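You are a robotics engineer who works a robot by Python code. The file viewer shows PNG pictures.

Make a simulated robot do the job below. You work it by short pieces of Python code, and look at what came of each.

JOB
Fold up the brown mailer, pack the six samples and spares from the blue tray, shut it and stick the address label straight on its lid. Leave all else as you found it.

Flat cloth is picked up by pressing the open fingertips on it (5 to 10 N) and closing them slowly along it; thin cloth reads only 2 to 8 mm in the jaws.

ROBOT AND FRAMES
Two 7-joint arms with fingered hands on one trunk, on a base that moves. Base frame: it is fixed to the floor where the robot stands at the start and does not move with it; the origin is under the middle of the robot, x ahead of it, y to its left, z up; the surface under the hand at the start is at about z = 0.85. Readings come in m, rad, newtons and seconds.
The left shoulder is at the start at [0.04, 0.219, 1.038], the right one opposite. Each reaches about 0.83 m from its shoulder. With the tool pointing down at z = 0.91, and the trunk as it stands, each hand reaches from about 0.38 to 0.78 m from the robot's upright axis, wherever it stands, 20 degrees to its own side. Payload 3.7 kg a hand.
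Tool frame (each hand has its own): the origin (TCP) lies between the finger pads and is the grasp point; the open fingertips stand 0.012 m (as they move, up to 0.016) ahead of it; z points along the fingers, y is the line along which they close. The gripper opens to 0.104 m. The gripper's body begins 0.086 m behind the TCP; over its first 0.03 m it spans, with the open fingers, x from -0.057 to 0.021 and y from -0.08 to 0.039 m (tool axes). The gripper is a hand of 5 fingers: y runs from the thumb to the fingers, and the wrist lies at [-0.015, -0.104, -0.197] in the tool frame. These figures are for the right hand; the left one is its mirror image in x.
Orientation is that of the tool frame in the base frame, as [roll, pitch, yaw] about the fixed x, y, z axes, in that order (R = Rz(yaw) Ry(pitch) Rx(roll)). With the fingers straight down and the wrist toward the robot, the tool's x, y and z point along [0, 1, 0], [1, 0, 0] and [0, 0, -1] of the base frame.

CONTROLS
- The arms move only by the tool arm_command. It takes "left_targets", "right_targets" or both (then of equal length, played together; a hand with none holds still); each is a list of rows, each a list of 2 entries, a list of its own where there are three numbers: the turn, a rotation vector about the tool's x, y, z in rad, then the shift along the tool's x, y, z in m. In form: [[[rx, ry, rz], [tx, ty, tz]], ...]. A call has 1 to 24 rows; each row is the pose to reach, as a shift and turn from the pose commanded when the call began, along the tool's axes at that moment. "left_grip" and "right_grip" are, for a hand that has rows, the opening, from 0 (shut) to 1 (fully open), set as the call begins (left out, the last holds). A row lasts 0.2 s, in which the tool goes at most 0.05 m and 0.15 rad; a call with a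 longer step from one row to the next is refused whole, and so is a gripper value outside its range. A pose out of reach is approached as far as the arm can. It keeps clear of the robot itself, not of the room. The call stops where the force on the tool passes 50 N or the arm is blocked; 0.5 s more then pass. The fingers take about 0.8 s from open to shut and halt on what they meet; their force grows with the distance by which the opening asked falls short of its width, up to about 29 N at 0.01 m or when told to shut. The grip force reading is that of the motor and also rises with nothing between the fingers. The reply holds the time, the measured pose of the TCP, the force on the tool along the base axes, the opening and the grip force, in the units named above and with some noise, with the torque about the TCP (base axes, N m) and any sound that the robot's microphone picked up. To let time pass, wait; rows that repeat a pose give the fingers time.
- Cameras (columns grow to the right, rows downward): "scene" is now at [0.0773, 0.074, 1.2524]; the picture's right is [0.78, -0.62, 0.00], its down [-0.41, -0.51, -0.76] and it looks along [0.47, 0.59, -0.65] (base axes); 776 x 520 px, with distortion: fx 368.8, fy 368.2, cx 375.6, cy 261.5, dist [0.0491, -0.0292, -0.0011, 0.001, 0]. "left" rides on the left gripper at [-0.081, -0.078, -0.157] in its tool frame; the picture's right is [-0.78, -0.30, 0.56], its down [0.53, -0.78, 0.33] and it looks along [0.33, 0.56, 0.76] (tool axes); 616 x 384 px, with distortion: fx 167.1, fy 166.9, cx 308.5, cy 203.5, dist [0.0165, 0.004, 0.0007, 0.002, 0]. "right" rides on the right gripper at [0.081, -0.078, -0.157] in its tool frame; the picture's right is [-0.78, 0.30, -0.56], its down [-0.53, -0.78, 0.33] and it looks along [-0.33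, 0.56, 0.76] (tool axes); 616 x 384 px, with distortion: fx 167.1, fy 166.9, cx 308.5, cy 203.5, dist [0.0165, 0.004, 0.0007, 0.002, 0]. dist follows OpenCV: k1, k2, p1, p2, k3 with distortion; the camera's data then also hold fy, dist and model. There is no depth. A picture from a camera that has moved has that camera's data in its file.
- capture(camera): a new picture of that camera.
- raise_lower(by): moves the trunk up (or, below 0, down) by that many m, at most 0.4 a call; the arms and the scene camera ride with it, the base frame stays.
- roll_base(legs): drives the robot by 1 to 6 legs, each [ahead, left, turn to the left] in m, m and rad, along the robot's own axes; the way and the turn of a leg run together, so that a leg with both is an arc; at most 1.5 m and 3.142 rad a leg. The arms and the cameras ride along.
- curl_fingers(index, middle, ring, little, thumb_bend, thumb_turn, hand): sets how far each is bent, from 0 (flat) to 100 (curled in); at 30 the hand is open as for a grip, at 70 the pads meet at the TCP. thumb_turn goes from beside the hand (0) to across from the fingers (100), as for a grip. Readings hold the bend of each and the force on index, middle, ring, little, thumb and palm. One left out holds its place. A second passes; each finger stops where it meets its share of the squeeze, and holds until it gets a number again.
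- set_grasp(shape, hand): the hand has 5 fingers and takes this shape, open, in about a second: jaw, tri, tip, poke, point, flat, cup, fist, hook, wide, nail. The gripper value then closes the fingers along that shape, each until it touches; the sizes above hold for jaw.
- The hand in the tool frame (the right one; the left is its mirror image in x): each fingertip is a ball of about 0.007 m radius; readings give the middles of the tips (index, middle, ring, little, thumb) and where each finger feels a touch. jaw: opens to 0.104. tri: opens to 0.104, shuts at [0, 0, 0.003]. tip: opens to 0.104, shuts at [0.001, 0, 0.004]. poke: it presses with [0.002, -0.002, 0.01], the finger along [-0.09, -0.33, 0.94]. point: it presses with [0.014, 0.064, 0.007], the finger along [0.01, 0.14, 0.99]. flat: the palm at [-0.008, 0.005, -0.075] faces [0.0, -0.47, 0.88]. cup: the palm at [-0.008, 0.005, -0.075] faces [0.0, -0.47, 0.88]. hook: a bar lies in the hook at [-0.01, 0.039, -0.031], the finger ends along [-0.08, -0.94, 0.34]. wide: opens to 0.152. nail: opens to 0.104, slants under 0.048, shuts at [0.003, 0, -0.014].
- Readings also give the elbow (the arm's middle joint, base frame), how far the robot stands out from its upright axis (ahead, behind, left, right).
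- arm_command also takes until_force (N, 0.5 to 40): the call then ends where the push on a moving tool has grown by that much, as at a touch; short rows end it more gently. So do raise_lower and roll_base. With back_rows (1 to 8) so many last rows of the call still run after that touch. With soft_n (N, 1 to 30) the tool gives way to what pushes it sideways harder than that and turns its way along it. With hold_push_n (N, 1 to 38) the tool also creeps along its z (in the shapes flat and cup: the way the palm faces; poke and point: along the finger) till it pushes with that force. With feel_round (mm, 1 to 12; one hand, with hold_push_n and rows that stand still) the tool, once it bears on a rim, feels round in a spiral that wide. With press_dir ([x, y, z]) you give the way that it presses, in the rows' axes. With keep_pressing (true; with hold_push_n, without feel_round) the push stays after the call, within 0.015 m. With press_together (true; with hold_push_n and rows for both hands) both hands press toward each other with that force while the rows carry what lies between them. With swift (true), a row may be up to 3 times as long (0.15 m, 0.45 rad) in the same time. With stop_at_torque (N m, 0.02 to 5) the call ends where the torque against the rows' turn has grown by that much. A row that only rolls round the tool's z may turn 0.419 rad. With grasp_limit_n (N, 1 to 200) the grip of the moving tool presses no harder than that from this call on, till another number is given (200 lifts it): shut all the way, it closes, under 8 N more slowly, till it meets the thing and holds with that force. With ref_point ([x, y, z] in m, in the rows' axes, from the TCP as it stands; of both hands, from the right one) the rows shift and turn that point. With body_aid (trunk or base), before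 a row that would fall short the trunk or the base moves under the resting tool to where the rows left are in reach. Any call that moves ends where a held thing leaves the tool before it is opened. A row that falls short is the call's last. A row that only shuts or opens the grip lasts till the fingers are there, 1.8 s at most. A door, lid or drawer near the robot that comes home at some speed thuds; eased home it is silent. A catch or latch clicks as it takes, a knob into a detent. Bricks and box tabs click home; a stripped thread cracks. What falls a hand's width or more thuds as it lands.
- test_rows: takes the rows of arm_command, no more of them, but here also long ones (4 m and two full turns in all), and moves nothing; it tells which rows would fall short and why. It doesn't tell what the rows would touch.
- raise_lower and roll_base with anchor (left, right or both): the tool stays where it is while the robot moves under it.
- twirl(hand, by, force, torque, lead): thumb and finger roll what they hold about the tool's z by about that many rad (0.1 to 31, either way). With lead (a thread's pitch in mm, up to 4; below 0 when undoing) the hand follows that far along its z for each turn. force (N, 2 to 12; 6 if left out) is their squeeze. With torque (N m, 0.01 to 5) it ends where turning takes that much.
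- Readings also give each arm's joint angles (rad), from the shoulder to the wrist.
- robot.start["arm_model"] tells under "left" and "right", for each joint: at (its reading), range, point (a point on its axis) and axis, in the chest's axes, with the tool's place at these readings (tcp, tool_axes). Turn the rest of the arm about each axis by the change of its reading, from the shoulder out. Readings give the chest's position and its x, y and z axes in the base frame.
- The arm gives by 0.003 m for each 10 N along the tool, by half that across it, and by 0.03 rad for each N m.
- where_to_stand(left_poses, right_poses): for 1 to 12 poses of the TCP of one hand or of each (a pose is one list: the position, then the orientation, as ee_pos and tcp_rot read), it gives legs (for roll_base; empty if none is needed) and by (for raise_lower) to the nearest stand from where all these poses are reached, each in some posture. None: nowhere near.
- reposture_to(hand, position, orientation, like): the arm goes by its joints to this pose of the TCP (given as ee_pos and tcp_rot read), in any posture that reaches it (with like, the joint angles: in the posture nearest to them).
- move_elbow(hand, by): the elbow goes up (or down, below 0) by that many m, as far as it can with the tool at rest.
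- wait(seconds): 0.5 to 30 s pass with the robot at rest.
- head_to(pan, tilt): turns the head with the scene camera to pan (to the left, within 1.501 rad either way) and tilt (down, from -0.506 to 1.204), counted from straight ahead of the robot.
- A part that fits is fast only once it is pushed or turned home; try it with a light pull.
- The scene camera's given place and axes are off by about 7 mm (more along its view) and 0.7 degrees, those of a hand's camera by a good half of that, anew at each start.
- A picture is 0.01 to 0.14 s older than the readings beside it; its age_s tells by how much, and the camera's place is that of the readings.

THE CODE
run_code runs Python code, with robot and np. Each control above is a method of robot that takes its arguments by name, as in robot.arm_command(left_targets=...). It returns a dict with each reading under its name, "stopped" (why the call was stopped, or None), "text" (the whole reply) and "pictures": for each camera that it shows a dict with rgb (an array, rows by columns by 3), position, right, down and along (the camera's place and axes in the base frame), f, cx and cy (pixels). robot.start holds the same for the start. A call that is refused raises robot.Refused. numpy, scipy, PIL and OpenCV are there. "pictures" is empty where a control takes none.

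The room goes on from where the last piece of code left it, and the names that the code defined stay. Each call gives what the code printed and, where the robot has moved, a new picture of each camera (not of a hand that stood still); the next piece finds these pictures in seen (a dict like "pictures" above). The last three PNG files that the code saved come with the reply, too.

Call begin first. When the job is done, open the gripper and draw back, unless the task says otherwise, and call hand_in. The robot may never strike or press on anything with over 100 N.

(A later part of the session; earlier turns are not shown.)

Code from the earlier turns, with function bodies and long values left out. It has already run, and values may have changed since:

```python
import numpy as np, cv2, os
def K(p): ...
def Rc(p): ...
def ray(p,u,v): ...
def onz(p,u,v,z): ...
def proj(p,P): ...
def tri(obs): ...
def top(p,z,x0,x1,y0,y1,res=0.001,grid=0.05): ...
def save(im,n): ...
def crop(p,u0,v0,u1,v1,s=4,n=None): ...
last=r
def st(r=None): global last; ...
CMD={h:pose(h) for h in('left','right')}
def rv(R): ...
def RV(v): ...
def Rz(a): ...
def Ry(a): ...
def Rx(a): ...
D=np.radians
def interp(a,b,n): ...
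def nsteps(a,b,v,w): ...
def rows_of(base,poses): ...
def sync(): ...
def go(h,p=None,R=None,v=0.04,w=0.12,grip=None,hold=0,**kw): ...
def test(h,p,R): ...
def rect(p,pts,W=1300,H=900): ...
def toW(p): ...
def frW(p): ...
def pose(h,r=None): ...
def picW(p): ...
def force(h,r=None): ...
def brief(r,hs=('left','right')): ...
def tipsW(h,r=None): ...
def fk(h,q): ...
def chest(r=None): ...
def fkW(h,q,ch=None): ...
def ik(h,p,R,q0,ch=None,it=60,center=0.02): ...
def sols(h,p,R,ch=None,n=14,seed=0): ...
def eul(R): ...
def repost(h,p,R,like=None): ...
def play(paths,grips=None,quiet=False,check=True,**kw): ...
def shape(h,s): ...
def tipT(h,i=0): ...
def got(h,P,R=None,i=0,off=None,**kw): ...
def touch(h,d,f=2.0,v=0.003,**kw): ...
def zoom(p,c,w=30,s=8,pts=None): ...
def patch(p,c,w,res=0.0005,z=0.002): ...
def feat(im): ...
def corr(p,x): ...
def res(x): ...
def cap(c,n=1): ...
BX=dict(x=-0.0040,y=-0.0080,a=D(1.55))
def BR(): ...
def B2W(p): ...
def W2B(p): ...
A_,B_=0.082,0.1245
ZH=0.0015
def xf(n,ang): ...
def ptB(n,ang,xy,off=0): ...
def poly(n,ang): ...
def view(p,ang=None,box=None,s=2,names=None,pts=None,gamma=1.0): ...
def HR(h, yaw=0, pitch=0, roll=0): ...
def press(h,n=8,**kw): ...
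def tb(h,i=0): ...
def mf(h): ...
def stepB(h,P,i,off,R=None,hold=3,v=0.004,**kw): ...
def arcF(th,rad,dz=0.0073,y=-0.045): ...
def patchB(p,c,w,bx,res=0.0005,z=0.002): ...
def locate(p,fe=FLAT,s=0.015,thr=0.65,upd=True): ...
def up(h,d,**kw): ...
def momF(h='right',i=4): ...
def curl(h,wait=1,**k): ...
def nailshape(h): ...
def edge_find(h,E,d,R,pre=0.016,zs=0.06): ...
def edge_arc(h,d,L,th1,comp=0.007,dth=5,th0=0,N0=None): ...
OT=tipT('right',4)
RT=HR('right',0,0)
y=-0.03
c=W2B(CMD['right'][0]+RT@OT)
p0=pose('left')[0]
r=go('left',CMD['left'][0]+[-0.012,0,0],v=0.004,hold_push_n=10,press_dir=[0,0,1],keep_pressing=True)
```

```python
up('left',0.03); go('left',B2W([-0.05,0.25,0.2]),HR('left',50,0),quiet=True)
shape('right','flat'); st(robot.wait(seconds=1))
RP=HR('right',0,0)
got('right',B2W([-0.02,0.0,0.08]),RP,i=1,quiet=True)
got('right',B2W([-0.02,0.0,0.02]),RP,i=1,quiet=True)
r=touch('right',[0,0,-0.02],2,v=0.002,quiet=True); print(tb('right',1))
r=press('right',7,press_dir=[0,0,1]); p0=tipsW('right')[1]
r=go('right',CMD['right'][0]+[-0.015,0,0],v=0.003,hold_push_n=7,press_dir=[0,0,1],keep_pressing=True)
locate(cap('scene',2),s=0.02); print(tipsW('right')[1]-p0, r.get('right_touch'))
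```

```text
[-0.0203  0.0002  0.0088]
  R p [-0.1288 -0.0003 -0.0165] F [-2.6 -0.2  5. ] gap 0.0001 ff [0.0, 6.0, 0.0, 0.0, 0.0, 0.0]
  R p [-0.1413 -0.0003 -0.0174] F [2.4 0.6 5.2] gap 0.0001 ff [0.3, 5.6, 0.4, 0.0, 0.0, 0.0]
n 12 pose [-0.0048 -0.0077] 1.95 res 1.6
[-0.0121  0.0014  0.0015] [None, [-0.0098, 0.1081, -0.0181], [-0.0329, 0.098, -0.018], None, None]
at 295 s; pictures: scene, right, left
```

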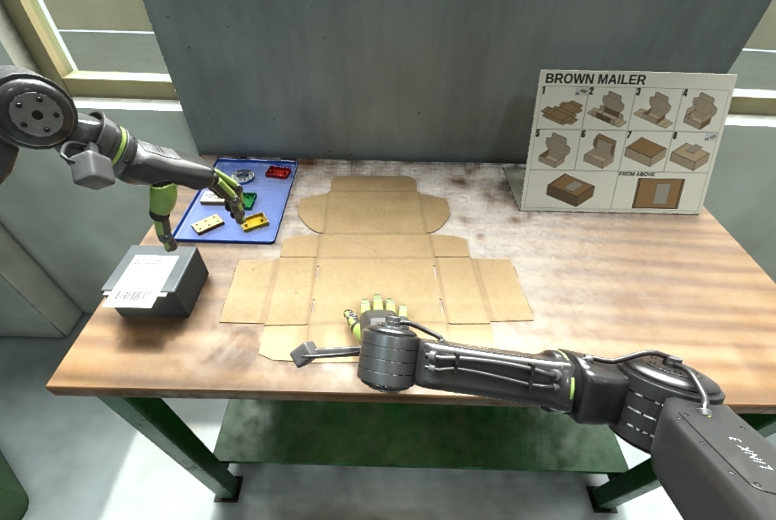

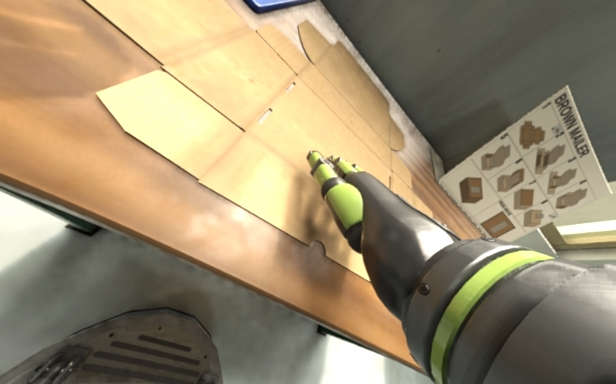

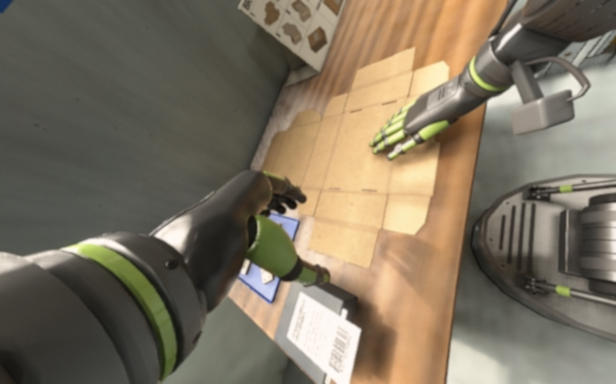

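```python
up('right',0.06)
shape('right','poke'); shape('left','poke'); st(robot.wait(seconds=1))
def go2(tg,v=0.04,w=0.12,hold=0,grips=None,**kw):
    b={h:(np.array(t[0],float),t[1] if t[1] is not None else CMD[h][1]) for h,t in tg.items()}
    n=max(nsteps(CMD[h],b[h],v,w) for h in b)
    return play({h:interp(CMD[h],b[h],n)+[b[h]]*hold for h in b},grips,**kw)
def tp(h,P,R,i=0,off=None): return (B2W(P)-R@(tipT(h,i) if off is None else off),R)
HS_=(('left',1),('right',-1))
go2({h:tp(h,[0.094,0.226*s,0.12],HR(h,10,0)) for h,s in HS_})
go2({h:tp(h,[0.094,0.226*s,0.025],HR(h,10,0)) for h,s in HS_})
for h,s in HS_:
    r=touch(h,[0,0,-0.022],1.5,v=0.002,quiet=True); print(h,tb(h),bool(r['stopped']),r.get(h+'_touch'))
save(view(cap('scene'),{},(150,150,620,400),3),'a')
```

```text
L p [0.0781 0.2231 0.1178] F [ 0.2 -0.4  0.1] gap 0.0002 ff [0.0, 0.1, 0.0, 0.0, 0.1, 0.0]
  R p [ 0.0972 -0.2343  0.115 ] F [-0.5 -0.8  0.1] gap 0.0001 ff [0.1, 0.0, 0.0, 0.0, 0.1, 0.0]
  L p [0.0768 0.2257 0.0224] F [-0.1  0.5 -0.5] gap 0.0002 ff [0.0, 0.1, 0.1, 0.0, 0.0, 0.1]
  R p [ 0.094  -0.232   0.0217] F [-0.1  0.1 -0.9] gap 0.0001 ff [0.0, 0.0, 0.0, 0.0, 0.1, 0.0]
left [0.088  0.2275 0.007 ] True [[-0.0045, 0.004, 0.0111], None, None, None, None]
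right [ 0.0919 -0.2262  0.0073] True [[0.0061, 0.0025, 0.0109], None, None, None, None]
at 308 s; pictures: scene, right, left, a.png
```

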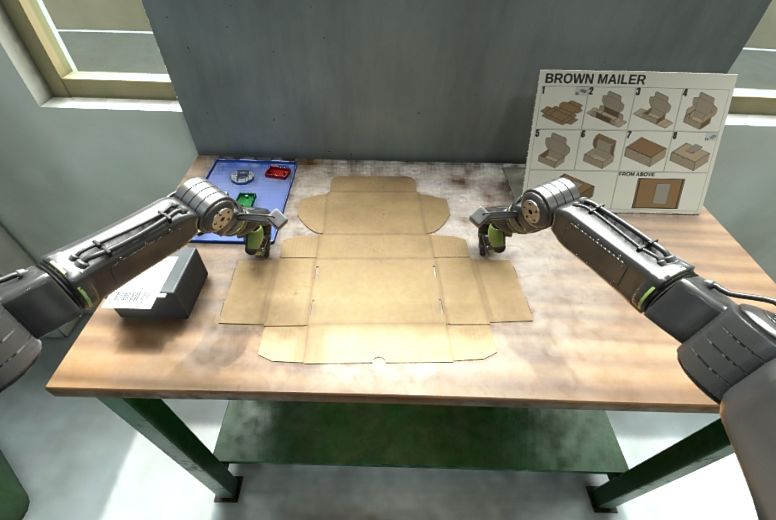

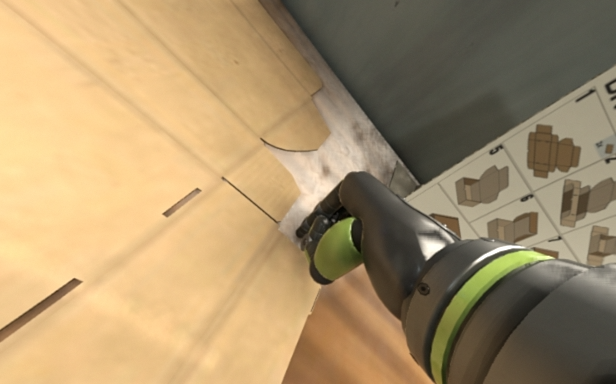

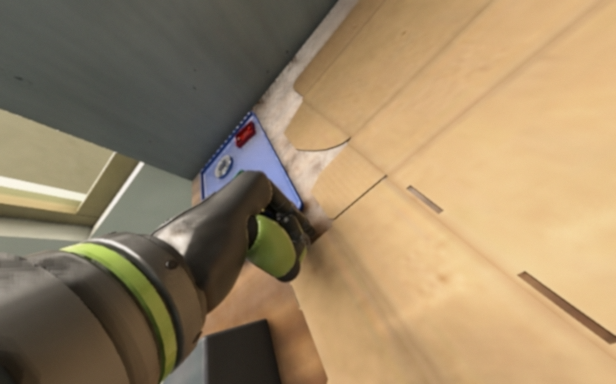

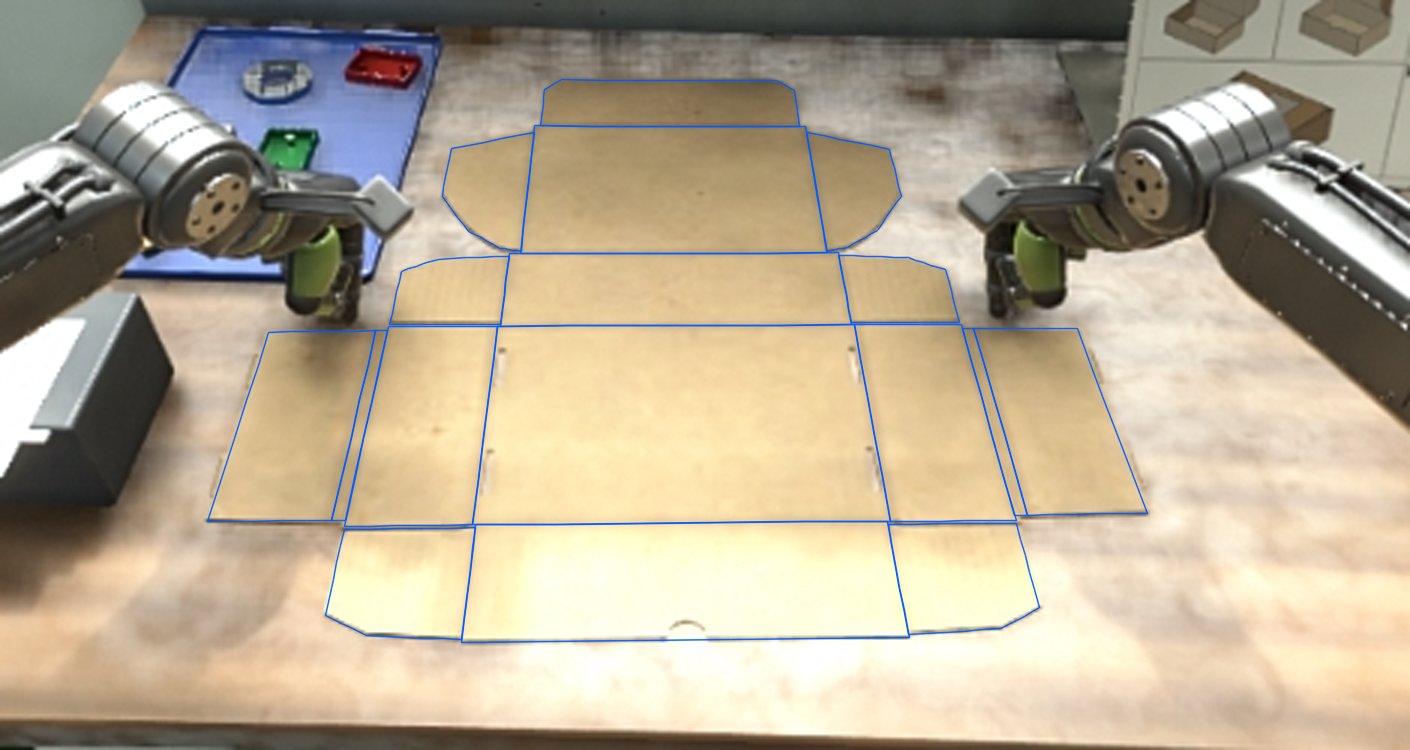

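```python
tg={}
for h,s in HS_:
    t=CMD[h][0]+CMD[h][1]@tipT(h); tg[h]=(CMD[h][0]+[-0.017-t[0],0,0.0],None)
r=go2(tg,v=0.006,hold=2)
print(tipsW('left')[0],tipsW('right')[0])
BX.update(x=-0.10,a=0.0)
S=cap('scene',2); locate(S)
print('table edge',onz(S,100,392,0),onz(S,700,405,0))
save(view(S,{},(150,180,620,450),3),'a')
```

```text
L p [-0.0165  0.2259  0.0119] F [-0.9 -0.1  5.3] gap 0.0002 ff [4.4, 0.0, 0.1, 0.1, 0.0, 0.0]
  R p [-0.0162 -0.2333  0.01  ] F [0.  0.1 1.9] gap 0.0001 ff [1.2, 0.1, 0.0, 0.1, 0.1, 0.0]
[-0.016   0.2245  0.0093] [-0.0224 -0.2311  0.01  ]
n 12 pose [-0.0967 -0.0036] -1.37 res 1.1
table edge [-0.2181  0.4092  0.    ] [-0.2204 -0.5022  0.    ]
at 312 s; pictures: scene, right, left, a.png
```

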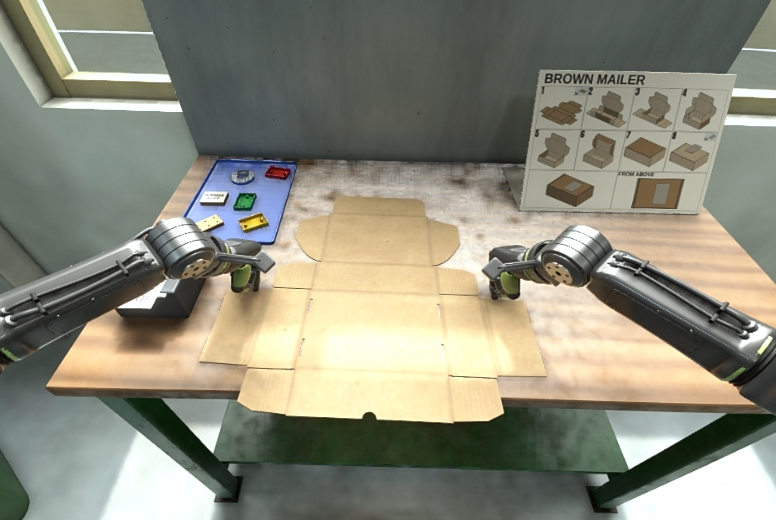

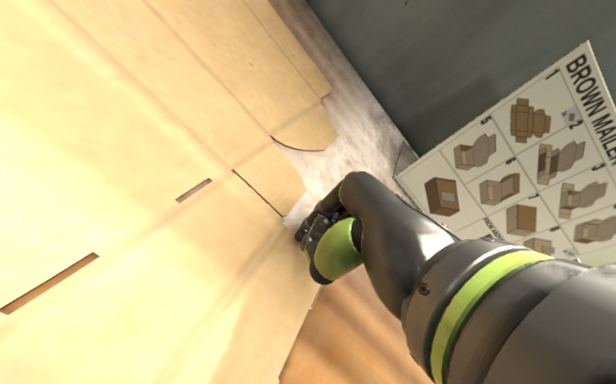

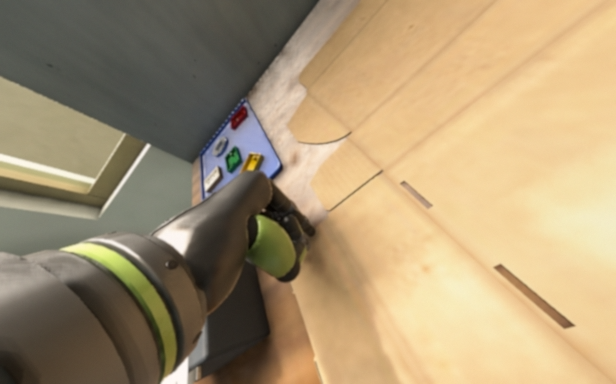

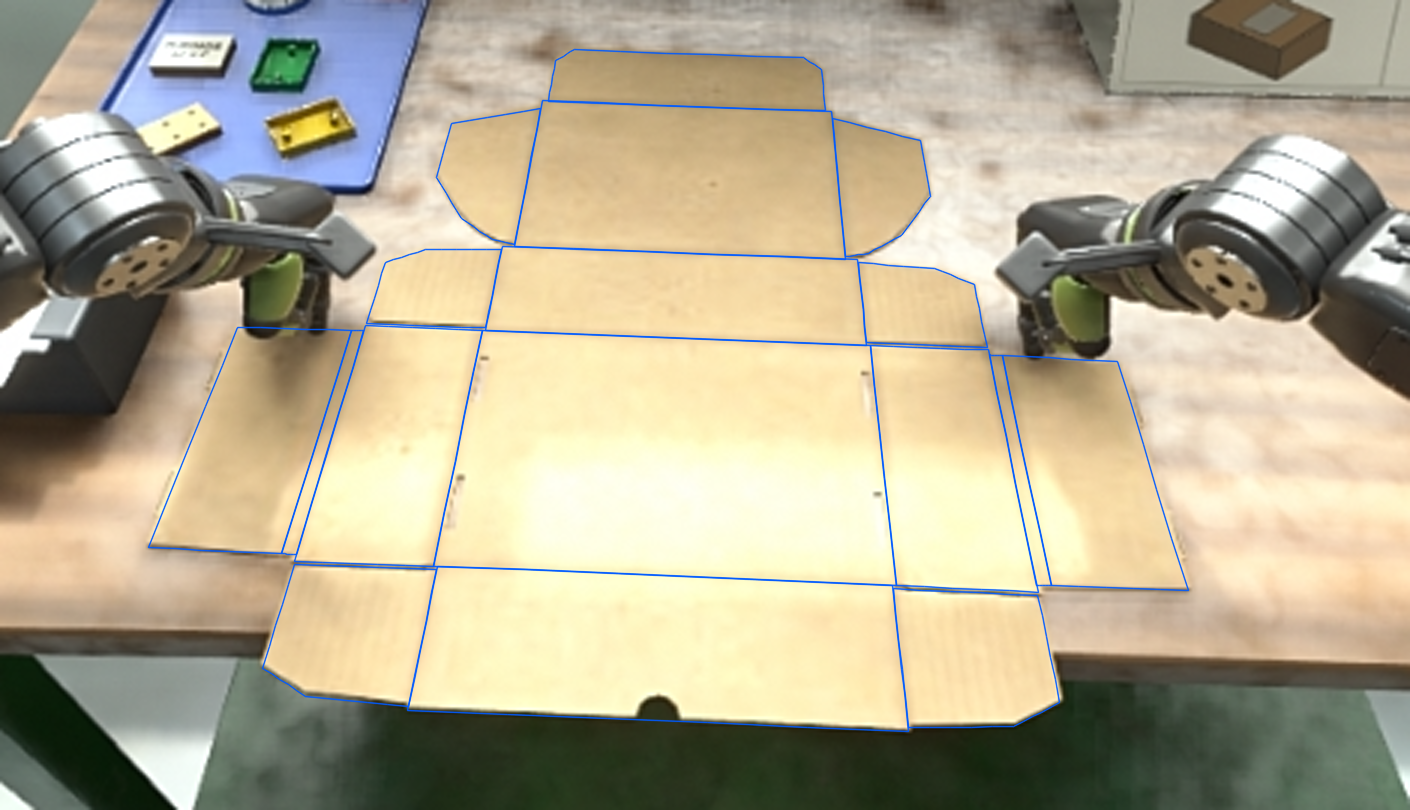

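```python
go2({h:(CMD[h][0]+[0,0,0.14],None) for h,s in HS_},quiet=True)
def drive(legs,**kw):
    r=st(robot.roll_base(legs=legs,**kw)); sync(); print(r['robot x, y, heading'],r['stopped'],chest()[0]); return r
drive([[-0.12,0,0]])
locate(cap('scene',2))
shape('left','jaw'); go('left',grip=0.9,hold=2,quiet=True)
shape('right','flat')
go('right',B2W([-0.33,-0.08,0.10]),HR('right',0,28),quiet=True)
def pin(h,x,y,yaw=80,n=15,zs=0.10):
    go(h,B2W([x,y,zs]),HR(h,yaw),quiet=True)
    go(h,B2W([x,y,0.028]),HR(h,yaw),quiet=True)
    touch(h,[0,0,-0.025],2,quiet=True); press(h,n)
pin('left',0.01,0.02)
OM=tipT('right',1); print(OM)
got('right',B2W([-0.19,-0.035,-0.016]),HR('right',0,28),off=OM)
S=cap('scene',2); locate(S,s=0.008)
save(view(S,{},(150,120,620,450),3,pts=tipsW('right')),'a')
```

```text
[-0.1609, 0.083, 0.391] None [-0.6886  0.001   0.3508]
n 12 pose [-0.0964 -0.0033] -1.43 res 0.7
Traceback (most recent call last):
  File "code35", line 9, in <module>
    go('right',B2W([-0.33,-0.08,0.10]),HR('right',0,28),quiet=True)
    ~~^^^^^^^^^^^^^^^^^^^^^^^^^^^^^^^^^^^^^^^^^^^^^^^^^^^^^^^^^^^^^
  File "code4", line 42, in go
    return play({h:ps},{h:grip} if grip is not None else None,**kw)
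  File "code12", line 14, in play
    if 'fall short' in t: raise RuntimeError(t)
                          ^^^^^^^^^^^^^^^^^^^^^
RuntimeError: right hand would fall short: row 5, 6, 7, 8, 9 (row 5: joint 4 at its end (1 is at the shoulder); short by 0.013 m and 0.017 rad; no clear posture reaches the last pose from here; it does with the base -0.071 m ahead and -0.071 to the left; with body_aid the robot looks for a place from which the rows are in reach)
right fingertips at the last pose, as now bent (base frame): [[0.171, 0.146, 1.007], [0.19, 0.131, 1.012], [0.188, 0.108, 1.01], [0.171, 0.075, 1.006], [0.118, 0.161, 1.016]]
at 318 s; pictures: scene, right, left
```

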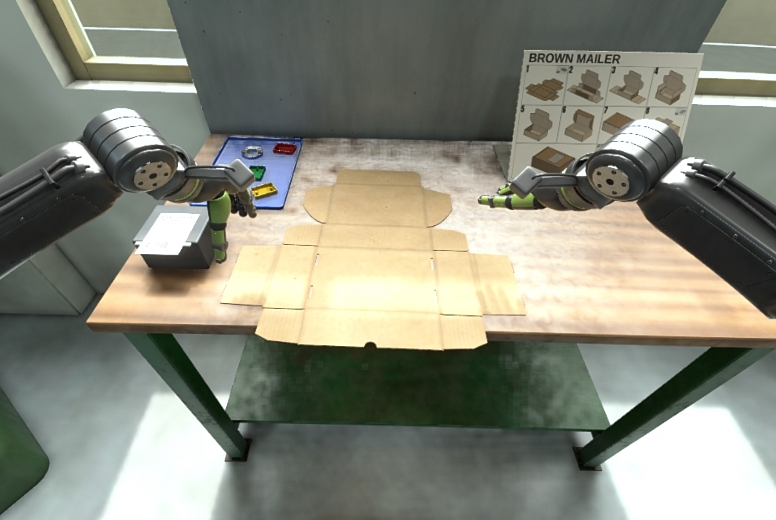

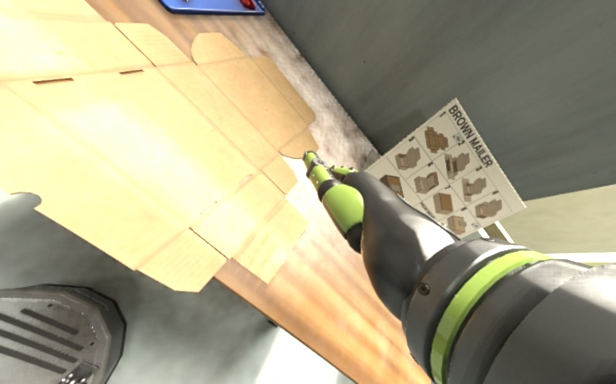

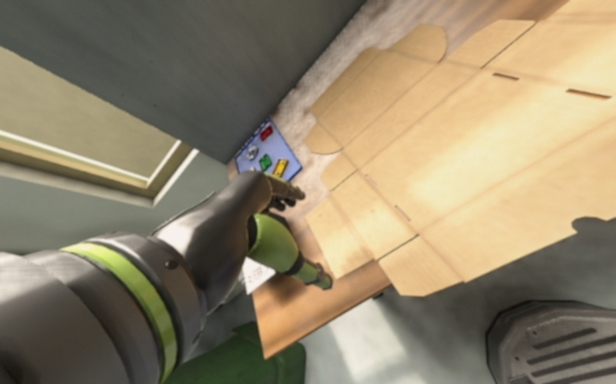

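```python
def pin(h,x,y,yaw=80,n=15,zs=0.10,pitch=0):
    go(h,B2W([x,y,zs]),HR(h,yaw,pitch),quiet=True)
    go(h,B2W([x,y,0.028]),HR(h,yaw,pitch),quiet=True)
    touch(h,[0,0,-0.025],2,quiet=True); press(h,n,press_dir=(CMD[h][1].T@[0,0,-1]).tolist())
drive([[-0.04,0,0]])
locate(cap('scene',2))
OM=tipT('right',1); print(last['right_fingertips'])
RF=HR('right',35,26)
for P in ([-0.19,-0.035,0.1],[-0.19,-0.035,-0.016]):
    print(ik('right',*tp('right',P,RF,off=OM),last['right_joint angles']))
got('right',B2W([-0.19,-0.035,0.10]),RF,off=OM,quiet=True)
pin('left',0.01,0.02)
got('right',B2W([-0.19,-0.035,-0.018]),RF,off=OM)
S=cap('scene',2); locate(S,s=0.008)
print([tb('right',i) for i in range(5)])
save(view(S,{},(150,120,620,450),3,pts=tipsW('right')),'a')
```

```text
[-0.2024, 0.0661, 0.395] None [-0.7296  0.0004  0.3518]
n 12 pose [-0.0967 -0.0036] -1.35 res 0.6
[[0.0111, 0.0935, -0.022], [-0.0102, 0.1059, -0.0199], [-0.0314, 0.0964, -0.0245], [-0.0549, 0.0746, -0.0361], [0.0398, 0.0571, -0.0469]]
(array([ 0.3495,  0.9116, -1.0881,  2.3892, -0.1191, -0.8495,  0.965 ]), np.float64(3.695572847600603e-16), np.float64(0.12402954889491546))
(array([ 0.1204,  0.7846, -1.0439,  2.0413, -0.4391, -0.5488,  1.0754]), np.float64(2.1203231317976644e-16), np.float64(0.47196074488671647))
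Traceback (most recent call last):
  File "code36", line 13, in <module>
    pin('left',0.01,0.02)
    ~~~^^^^^^^^^^^^^^^^^^
  File "code36", line 3, in pin
    go(h,B2W([x,y,zs]),HR(h,yaw,pitch),quiet=True)
    ~~^^^^^^^^^^^^^^^^^^^^^^^^^^^^^^^^^^^^^^^^^^^^
  File "code4", line 42, in go
    return play({h:ps},{h:grip} if grip is not None else None,**kw)
  File "code12", line 14, in play
    if 'fall short' in t: raise RuntimeError(t)
                          ^^^^^^^^^^^^^^^^^^^^^
RuntimeError: left hand would fall short: row 11 (row 11: the arm is stretched; short by 0.003 m and 0.017 rad; the last pose is in reach with the trunk moved by -0.05 m; with body_aid the robot looks for a place from which the rows are in reach)
left fingertips at the last pose, as now bent (base frame): [[0.413, 0.277, 0.946], [0.428, 0.286, 0.946], [0.442, 0.293, 0.95], [0.454, 0.304, 0.966], [0.362, 0.374, 0.947]]
at 321 s; pictures: scene, right, left
```

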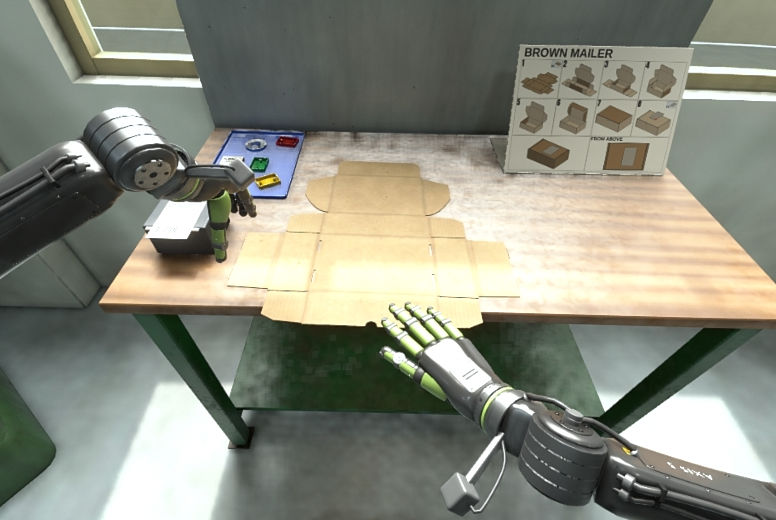

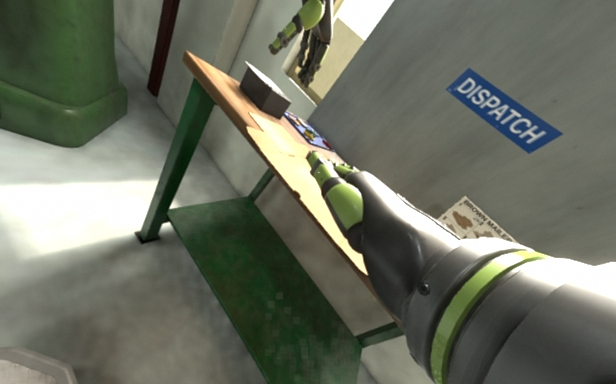

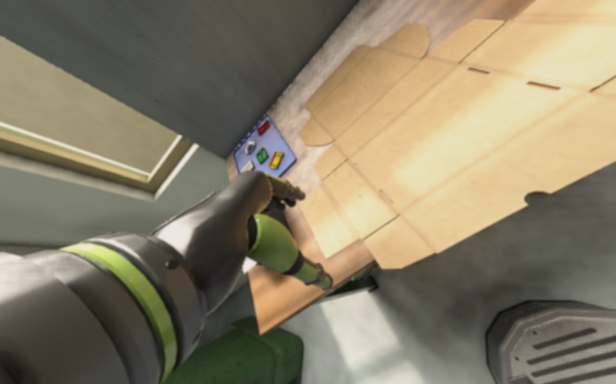

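```python
pin('left',0.022,0.04,yaw=52)
print([tb('left',i) for i in (0,1,4)])
got('right',B2W([-0.19,-0.035,-0.018]),RF,off=OM)
S=cap('scene',2); locate(S,s=0.008)
print([tb('right',i) for i in range(5)])
save(view(S,{},(150,120,620,450),3,pts=tipsW('right')),'a')
```

```text
L p [-0.0727  0.0345  0.0137] F [-4.5  4.  16.4] gap 0.0949 ff [0.1, 13.5, 0.1, 0.0, 2.7, 0.0]
[array([ 0.0507, -0.0076,  0.0111]), array([0.0641, 0.0051, 0.0105]), array([-0.0107,  0.0823,  0.0092])]
  R p [-0.3624 -0.074  -0.0835] F [-0.5  0.1 -1.2] gap 0.0001 ff [0.1, 0.1, 0.0, 0.0, 0.0, 0.0]
n 11 pose [-0.0966 -0.0036] -1.34 res 0.9
[array([-0.2096, -0.025 , -0.0226]), array([-0.1875, -0.0356, -0.019 ]), array([-0.184 , -0.059 , -0.0191]), array([-0.1907, -0.0924, -0.0183]), array([-0.2633, -0.0255, -0.0164])]
at 330 s; pictures: scene, right, left, a.png
```

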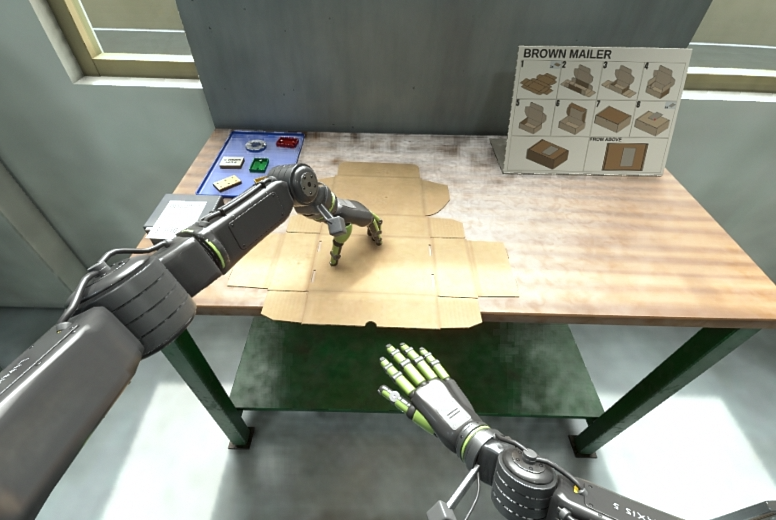

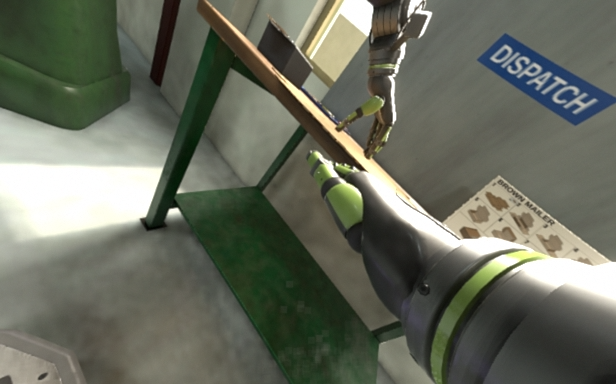

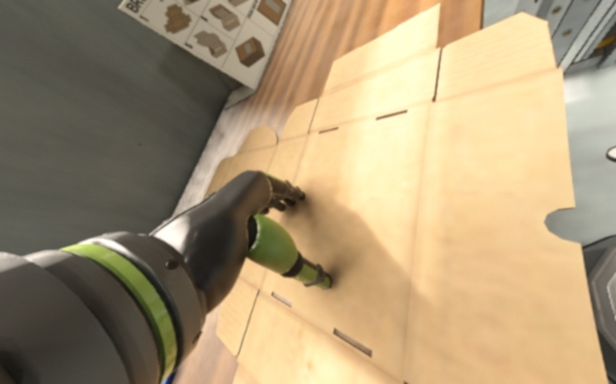

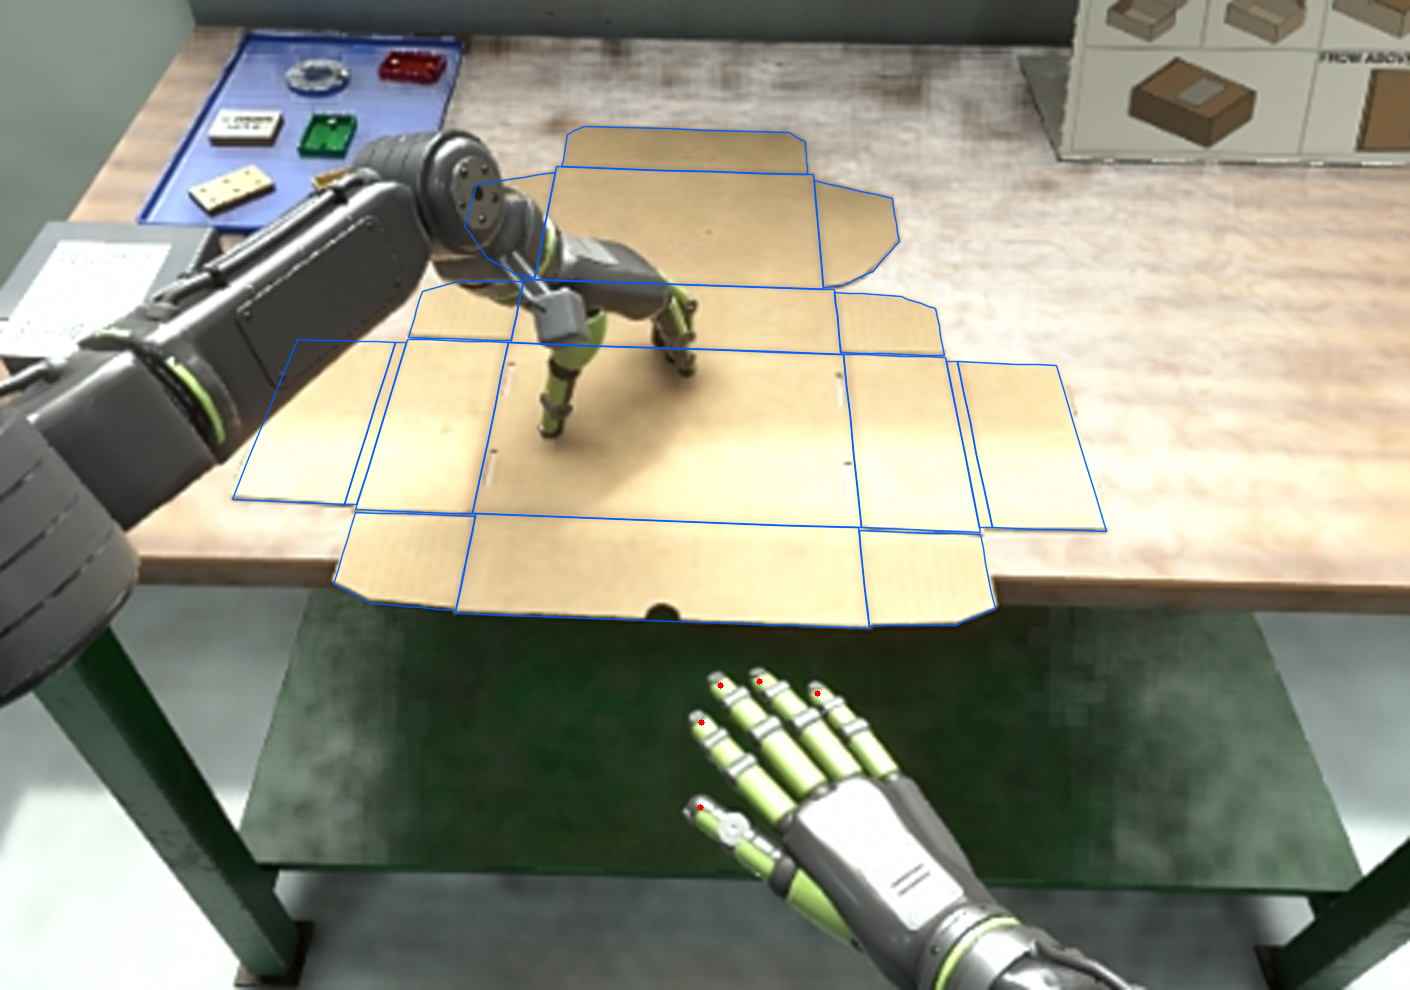

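```python
OR=tipT('right',2)
def wallpt(th,r=0.056,o=0.0085,y=-0.058):
    t=D(th); return np.array([-A_-r*np.cos(t)-o*np.sin(t),y,ZH+r*np.sin(t)-o*np.cos(t)])
def logF(h='right',i=2):
    t=tb(h,i); f=mf(h); d=t-[-A_,0,ZH]; rr=np.hypot(d[0],d[2])
    print('    ang %.0f rad %.4f M %.3f'%(np.degrees(np.arctan2(d[2],-d[0])+np.arcsin(0.0085/rr)),rr,-(d[2]*f[0]-d[0]*f[2])),f.round(1),last[h+'_finger forces'])
got('right',B2W([-0.138,-0.058,-0.018]),RF,off=OR,v=0.015,quiet=True,until_force=4)
print(tb('right',2),last['stopped'])
def arc(h,pts,Rs,off,hold=3,**kw):
    if not isinstance(Rs,list): Rs=[Rs]*len(pts)
    ps=[(B2W(p)-R@off,R) for p,R in zip(pts,Rs)]
    out=[];a=CMD[h]
    for b in ps: out+=interp(a,b,nsteps(a,b,0.03,0.12)); a=b
    return play({h:out+[out[-1]]*hold},quiet=True,**kw)
prev=-5
for th in (5,15,25,40,55,70):
    arc('right',[wallpt(t) for t in np.arange(prev+5,th+1,5)],RF,OR); logF(); prev=th
```

```text
[-0.1355 -0.0584 -0.0215] None
    ang -4 rad 0.0555 M 0.086 [-0.   0.2 -1.6] [0.0, 2.2, 0.1, 0.1, 0.0, 0.0]
    ang 8 rad 0.0540 M 0.185 [-0.9 -0.6 -3.4] [0.0, 3.7, 0.1, 0.0, 0.1, 0.1]
    ang 20 rad 0.0528 M 0.216 [-1.3 -1.2 -3.9] [0.1, 3.4, 0.0, 0.2, 0.0, 0.0]
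    ang 35 rad 0.0503 M 0.288 [-3.  -1.5 -4.9] [0.0, 5.4, 0.1, 0.6, 0.0, 0.0]
    ang 52 rad 0.0488 M 0.338 [-4.8 -2.  -5. ] [0.0, 4.1, 2.6, 0.1, 0.0, 0.0]
    ang 73 rad 0.0520 M 0.264 [-3.8 -1.6 -3.7] [0.1, 0.1, 4.3, 0.0, 0.0, 0.0]
at 343 s; pictures: scene, right
```

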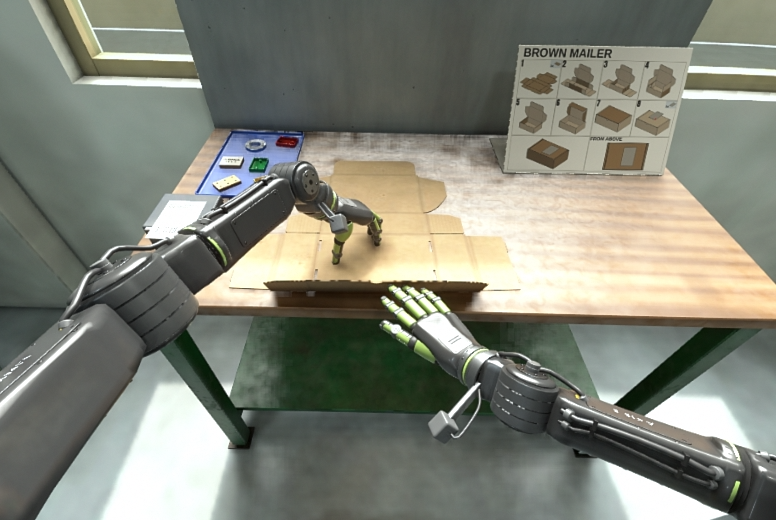

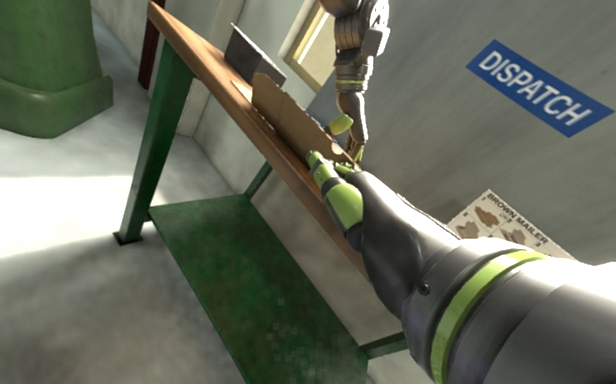

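```python
BACK=[(.044,.119),(.044,-.119),(.082,.135),(.082,-.135),(.157,.12),(.157,-.12),(.08,-.2),(.316,.112),(.316,-.112)]
S=cap('scene',2); locate(S,BACK,s=0.022)
print(tb('right',2),mf('left'),last['left_finger forces'])
save(view(S,{'F':62},(200,140,560,340),4),'a')
save(view(cap('left',2),{'F':62},None,2),'b')
```

```text
n 7 pose [-0.0903 -0.0068] 1.03 res 0.7
[-0.1139 -0.0502  0.0479] [ 1.2459  0.4064 13.68  ] [0.6, 6.5, 0.0, 0.1, 6.1, 0.0]
at 343 s; pictures: a.png, b.png
```

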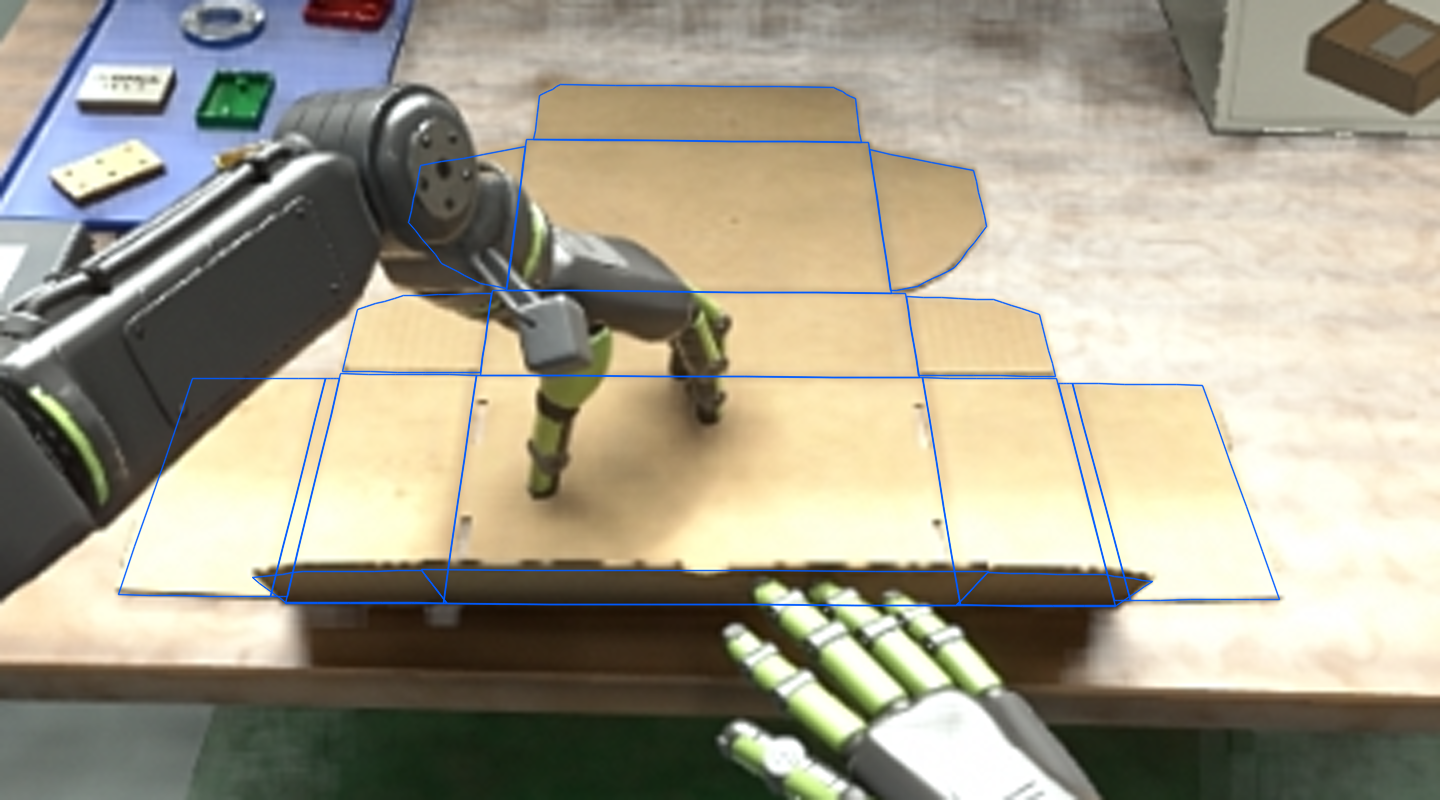

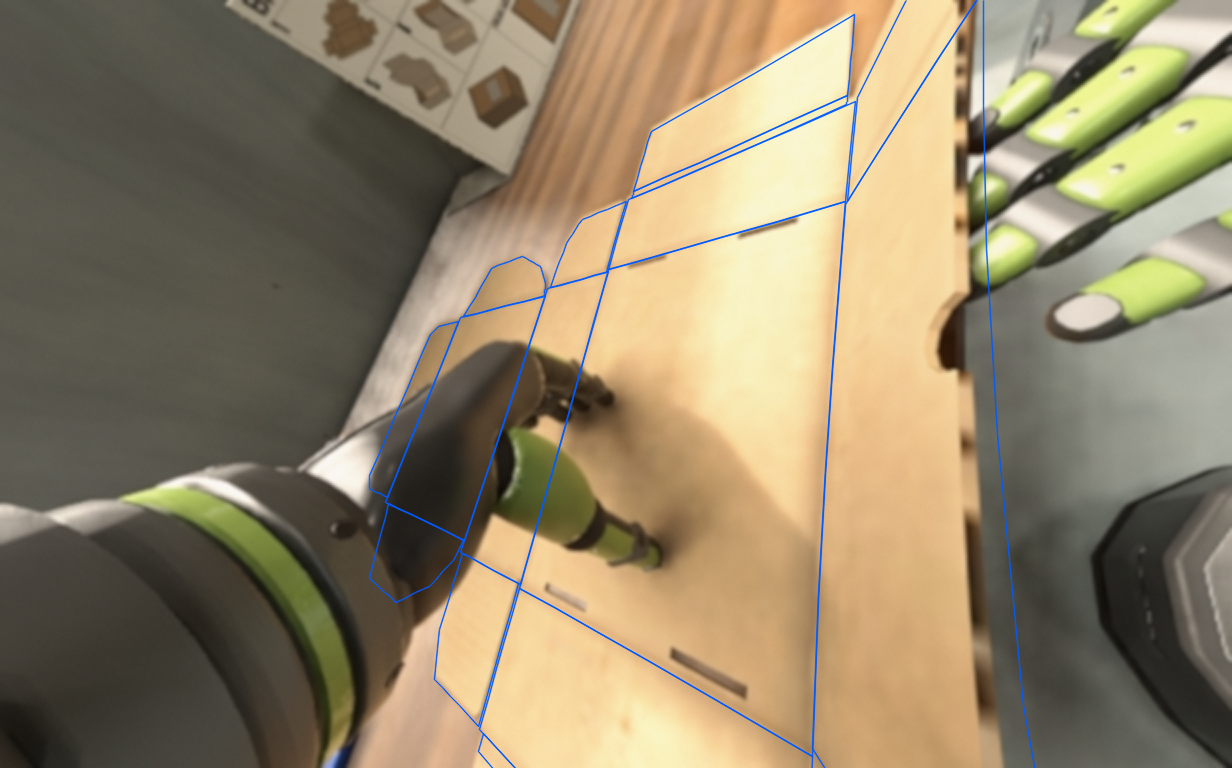

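```python
RF=HR('right',35,26)
r=got('right',B2W([-0.20,-0.03,0.02]),RF,off=OR,v=0.01,quiet=True)
st(robot.wait(seconds=2))
def fan(p,name,angs,base,box,s=4,edge=None):
    z=view(p,None,box,s); u0,v0=box[:2]
    for a in angs:
        an=dict(base); an[name]=a
        P=poly(name,an) if edge is None else B2W([ptB(edge[0],an,q) for q in edge[1:]])
        if edge is None: P=P[1:3]
        uv=((proj(p,np.linspace(P[0],P[1],8))-[u0,v0]+.5)*s).astype(np.int32)
        for q in uv: cv2.circle(z,(int(q[0]),int(q[1])),1,(0,90,255),-1)
        cv2.putText(z,str(a),(int(uv[0][0])+4,int(uv[0][1])+4),0,0.4,(255,0,0),1)
    return z
S=cap('scene',2); locate(S,BACK,s=0.012)
save(fan(S,'F',range(0,130,10),{},(220,200,540,340)),'a')
```

```text
n 8 pose [-0.0904 -0.0071] 1.07 res 1.0
at 348 s; pictures: scene, right, a.png
```

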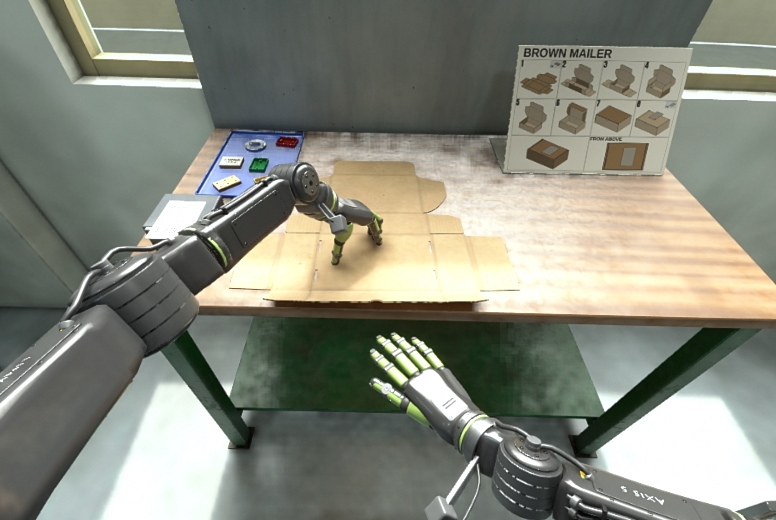

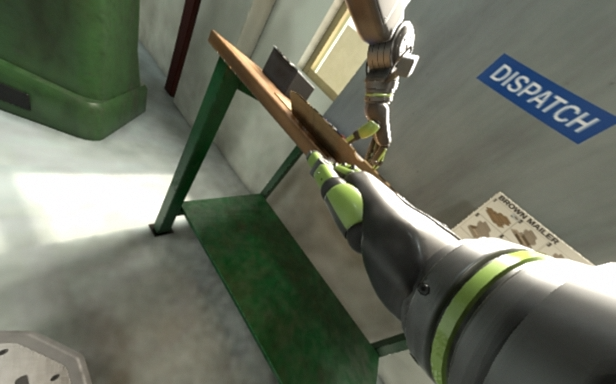

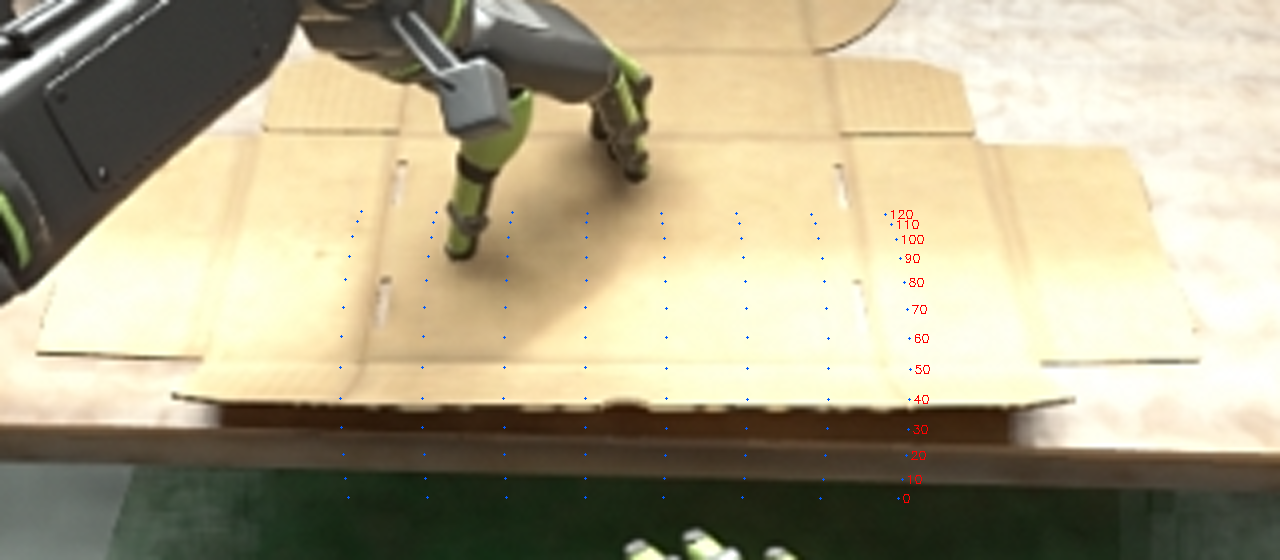

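```python
ANG={'F':38}
got('right',B2W([-0.22,-0.15,0.12]),RF,off=OR,quiet=True)
up('left',0.14)
go2({'right':(B2W([-0.05,-0.32,0.2]),HR('right',10,0)),'left':(B2W([-0.12,0.2,0.25]),HR('left',10,0))},quiet=True)
shape('right','poke'); shape('left','poke')
drive([[0.07,0,0]])
S=cap('scene',3); locate(S,BACK); L=cap('left',3)
save(top(S,0.0,-0.3,0.55,-0.6,0.6,res=0.001),'a')
save(view(S,None,(60,110,320,330),5),'b')
S5=S;L5=L
```

```text
[-0.1346, 0.0951, 0.395] None [-0.6549  0.0015  0.353 ]
n 8 pose [-0.0904 -0.0068] 0.89 res 1.3
at 357 s; pictures: scene, right, left, a.png, b.png
```

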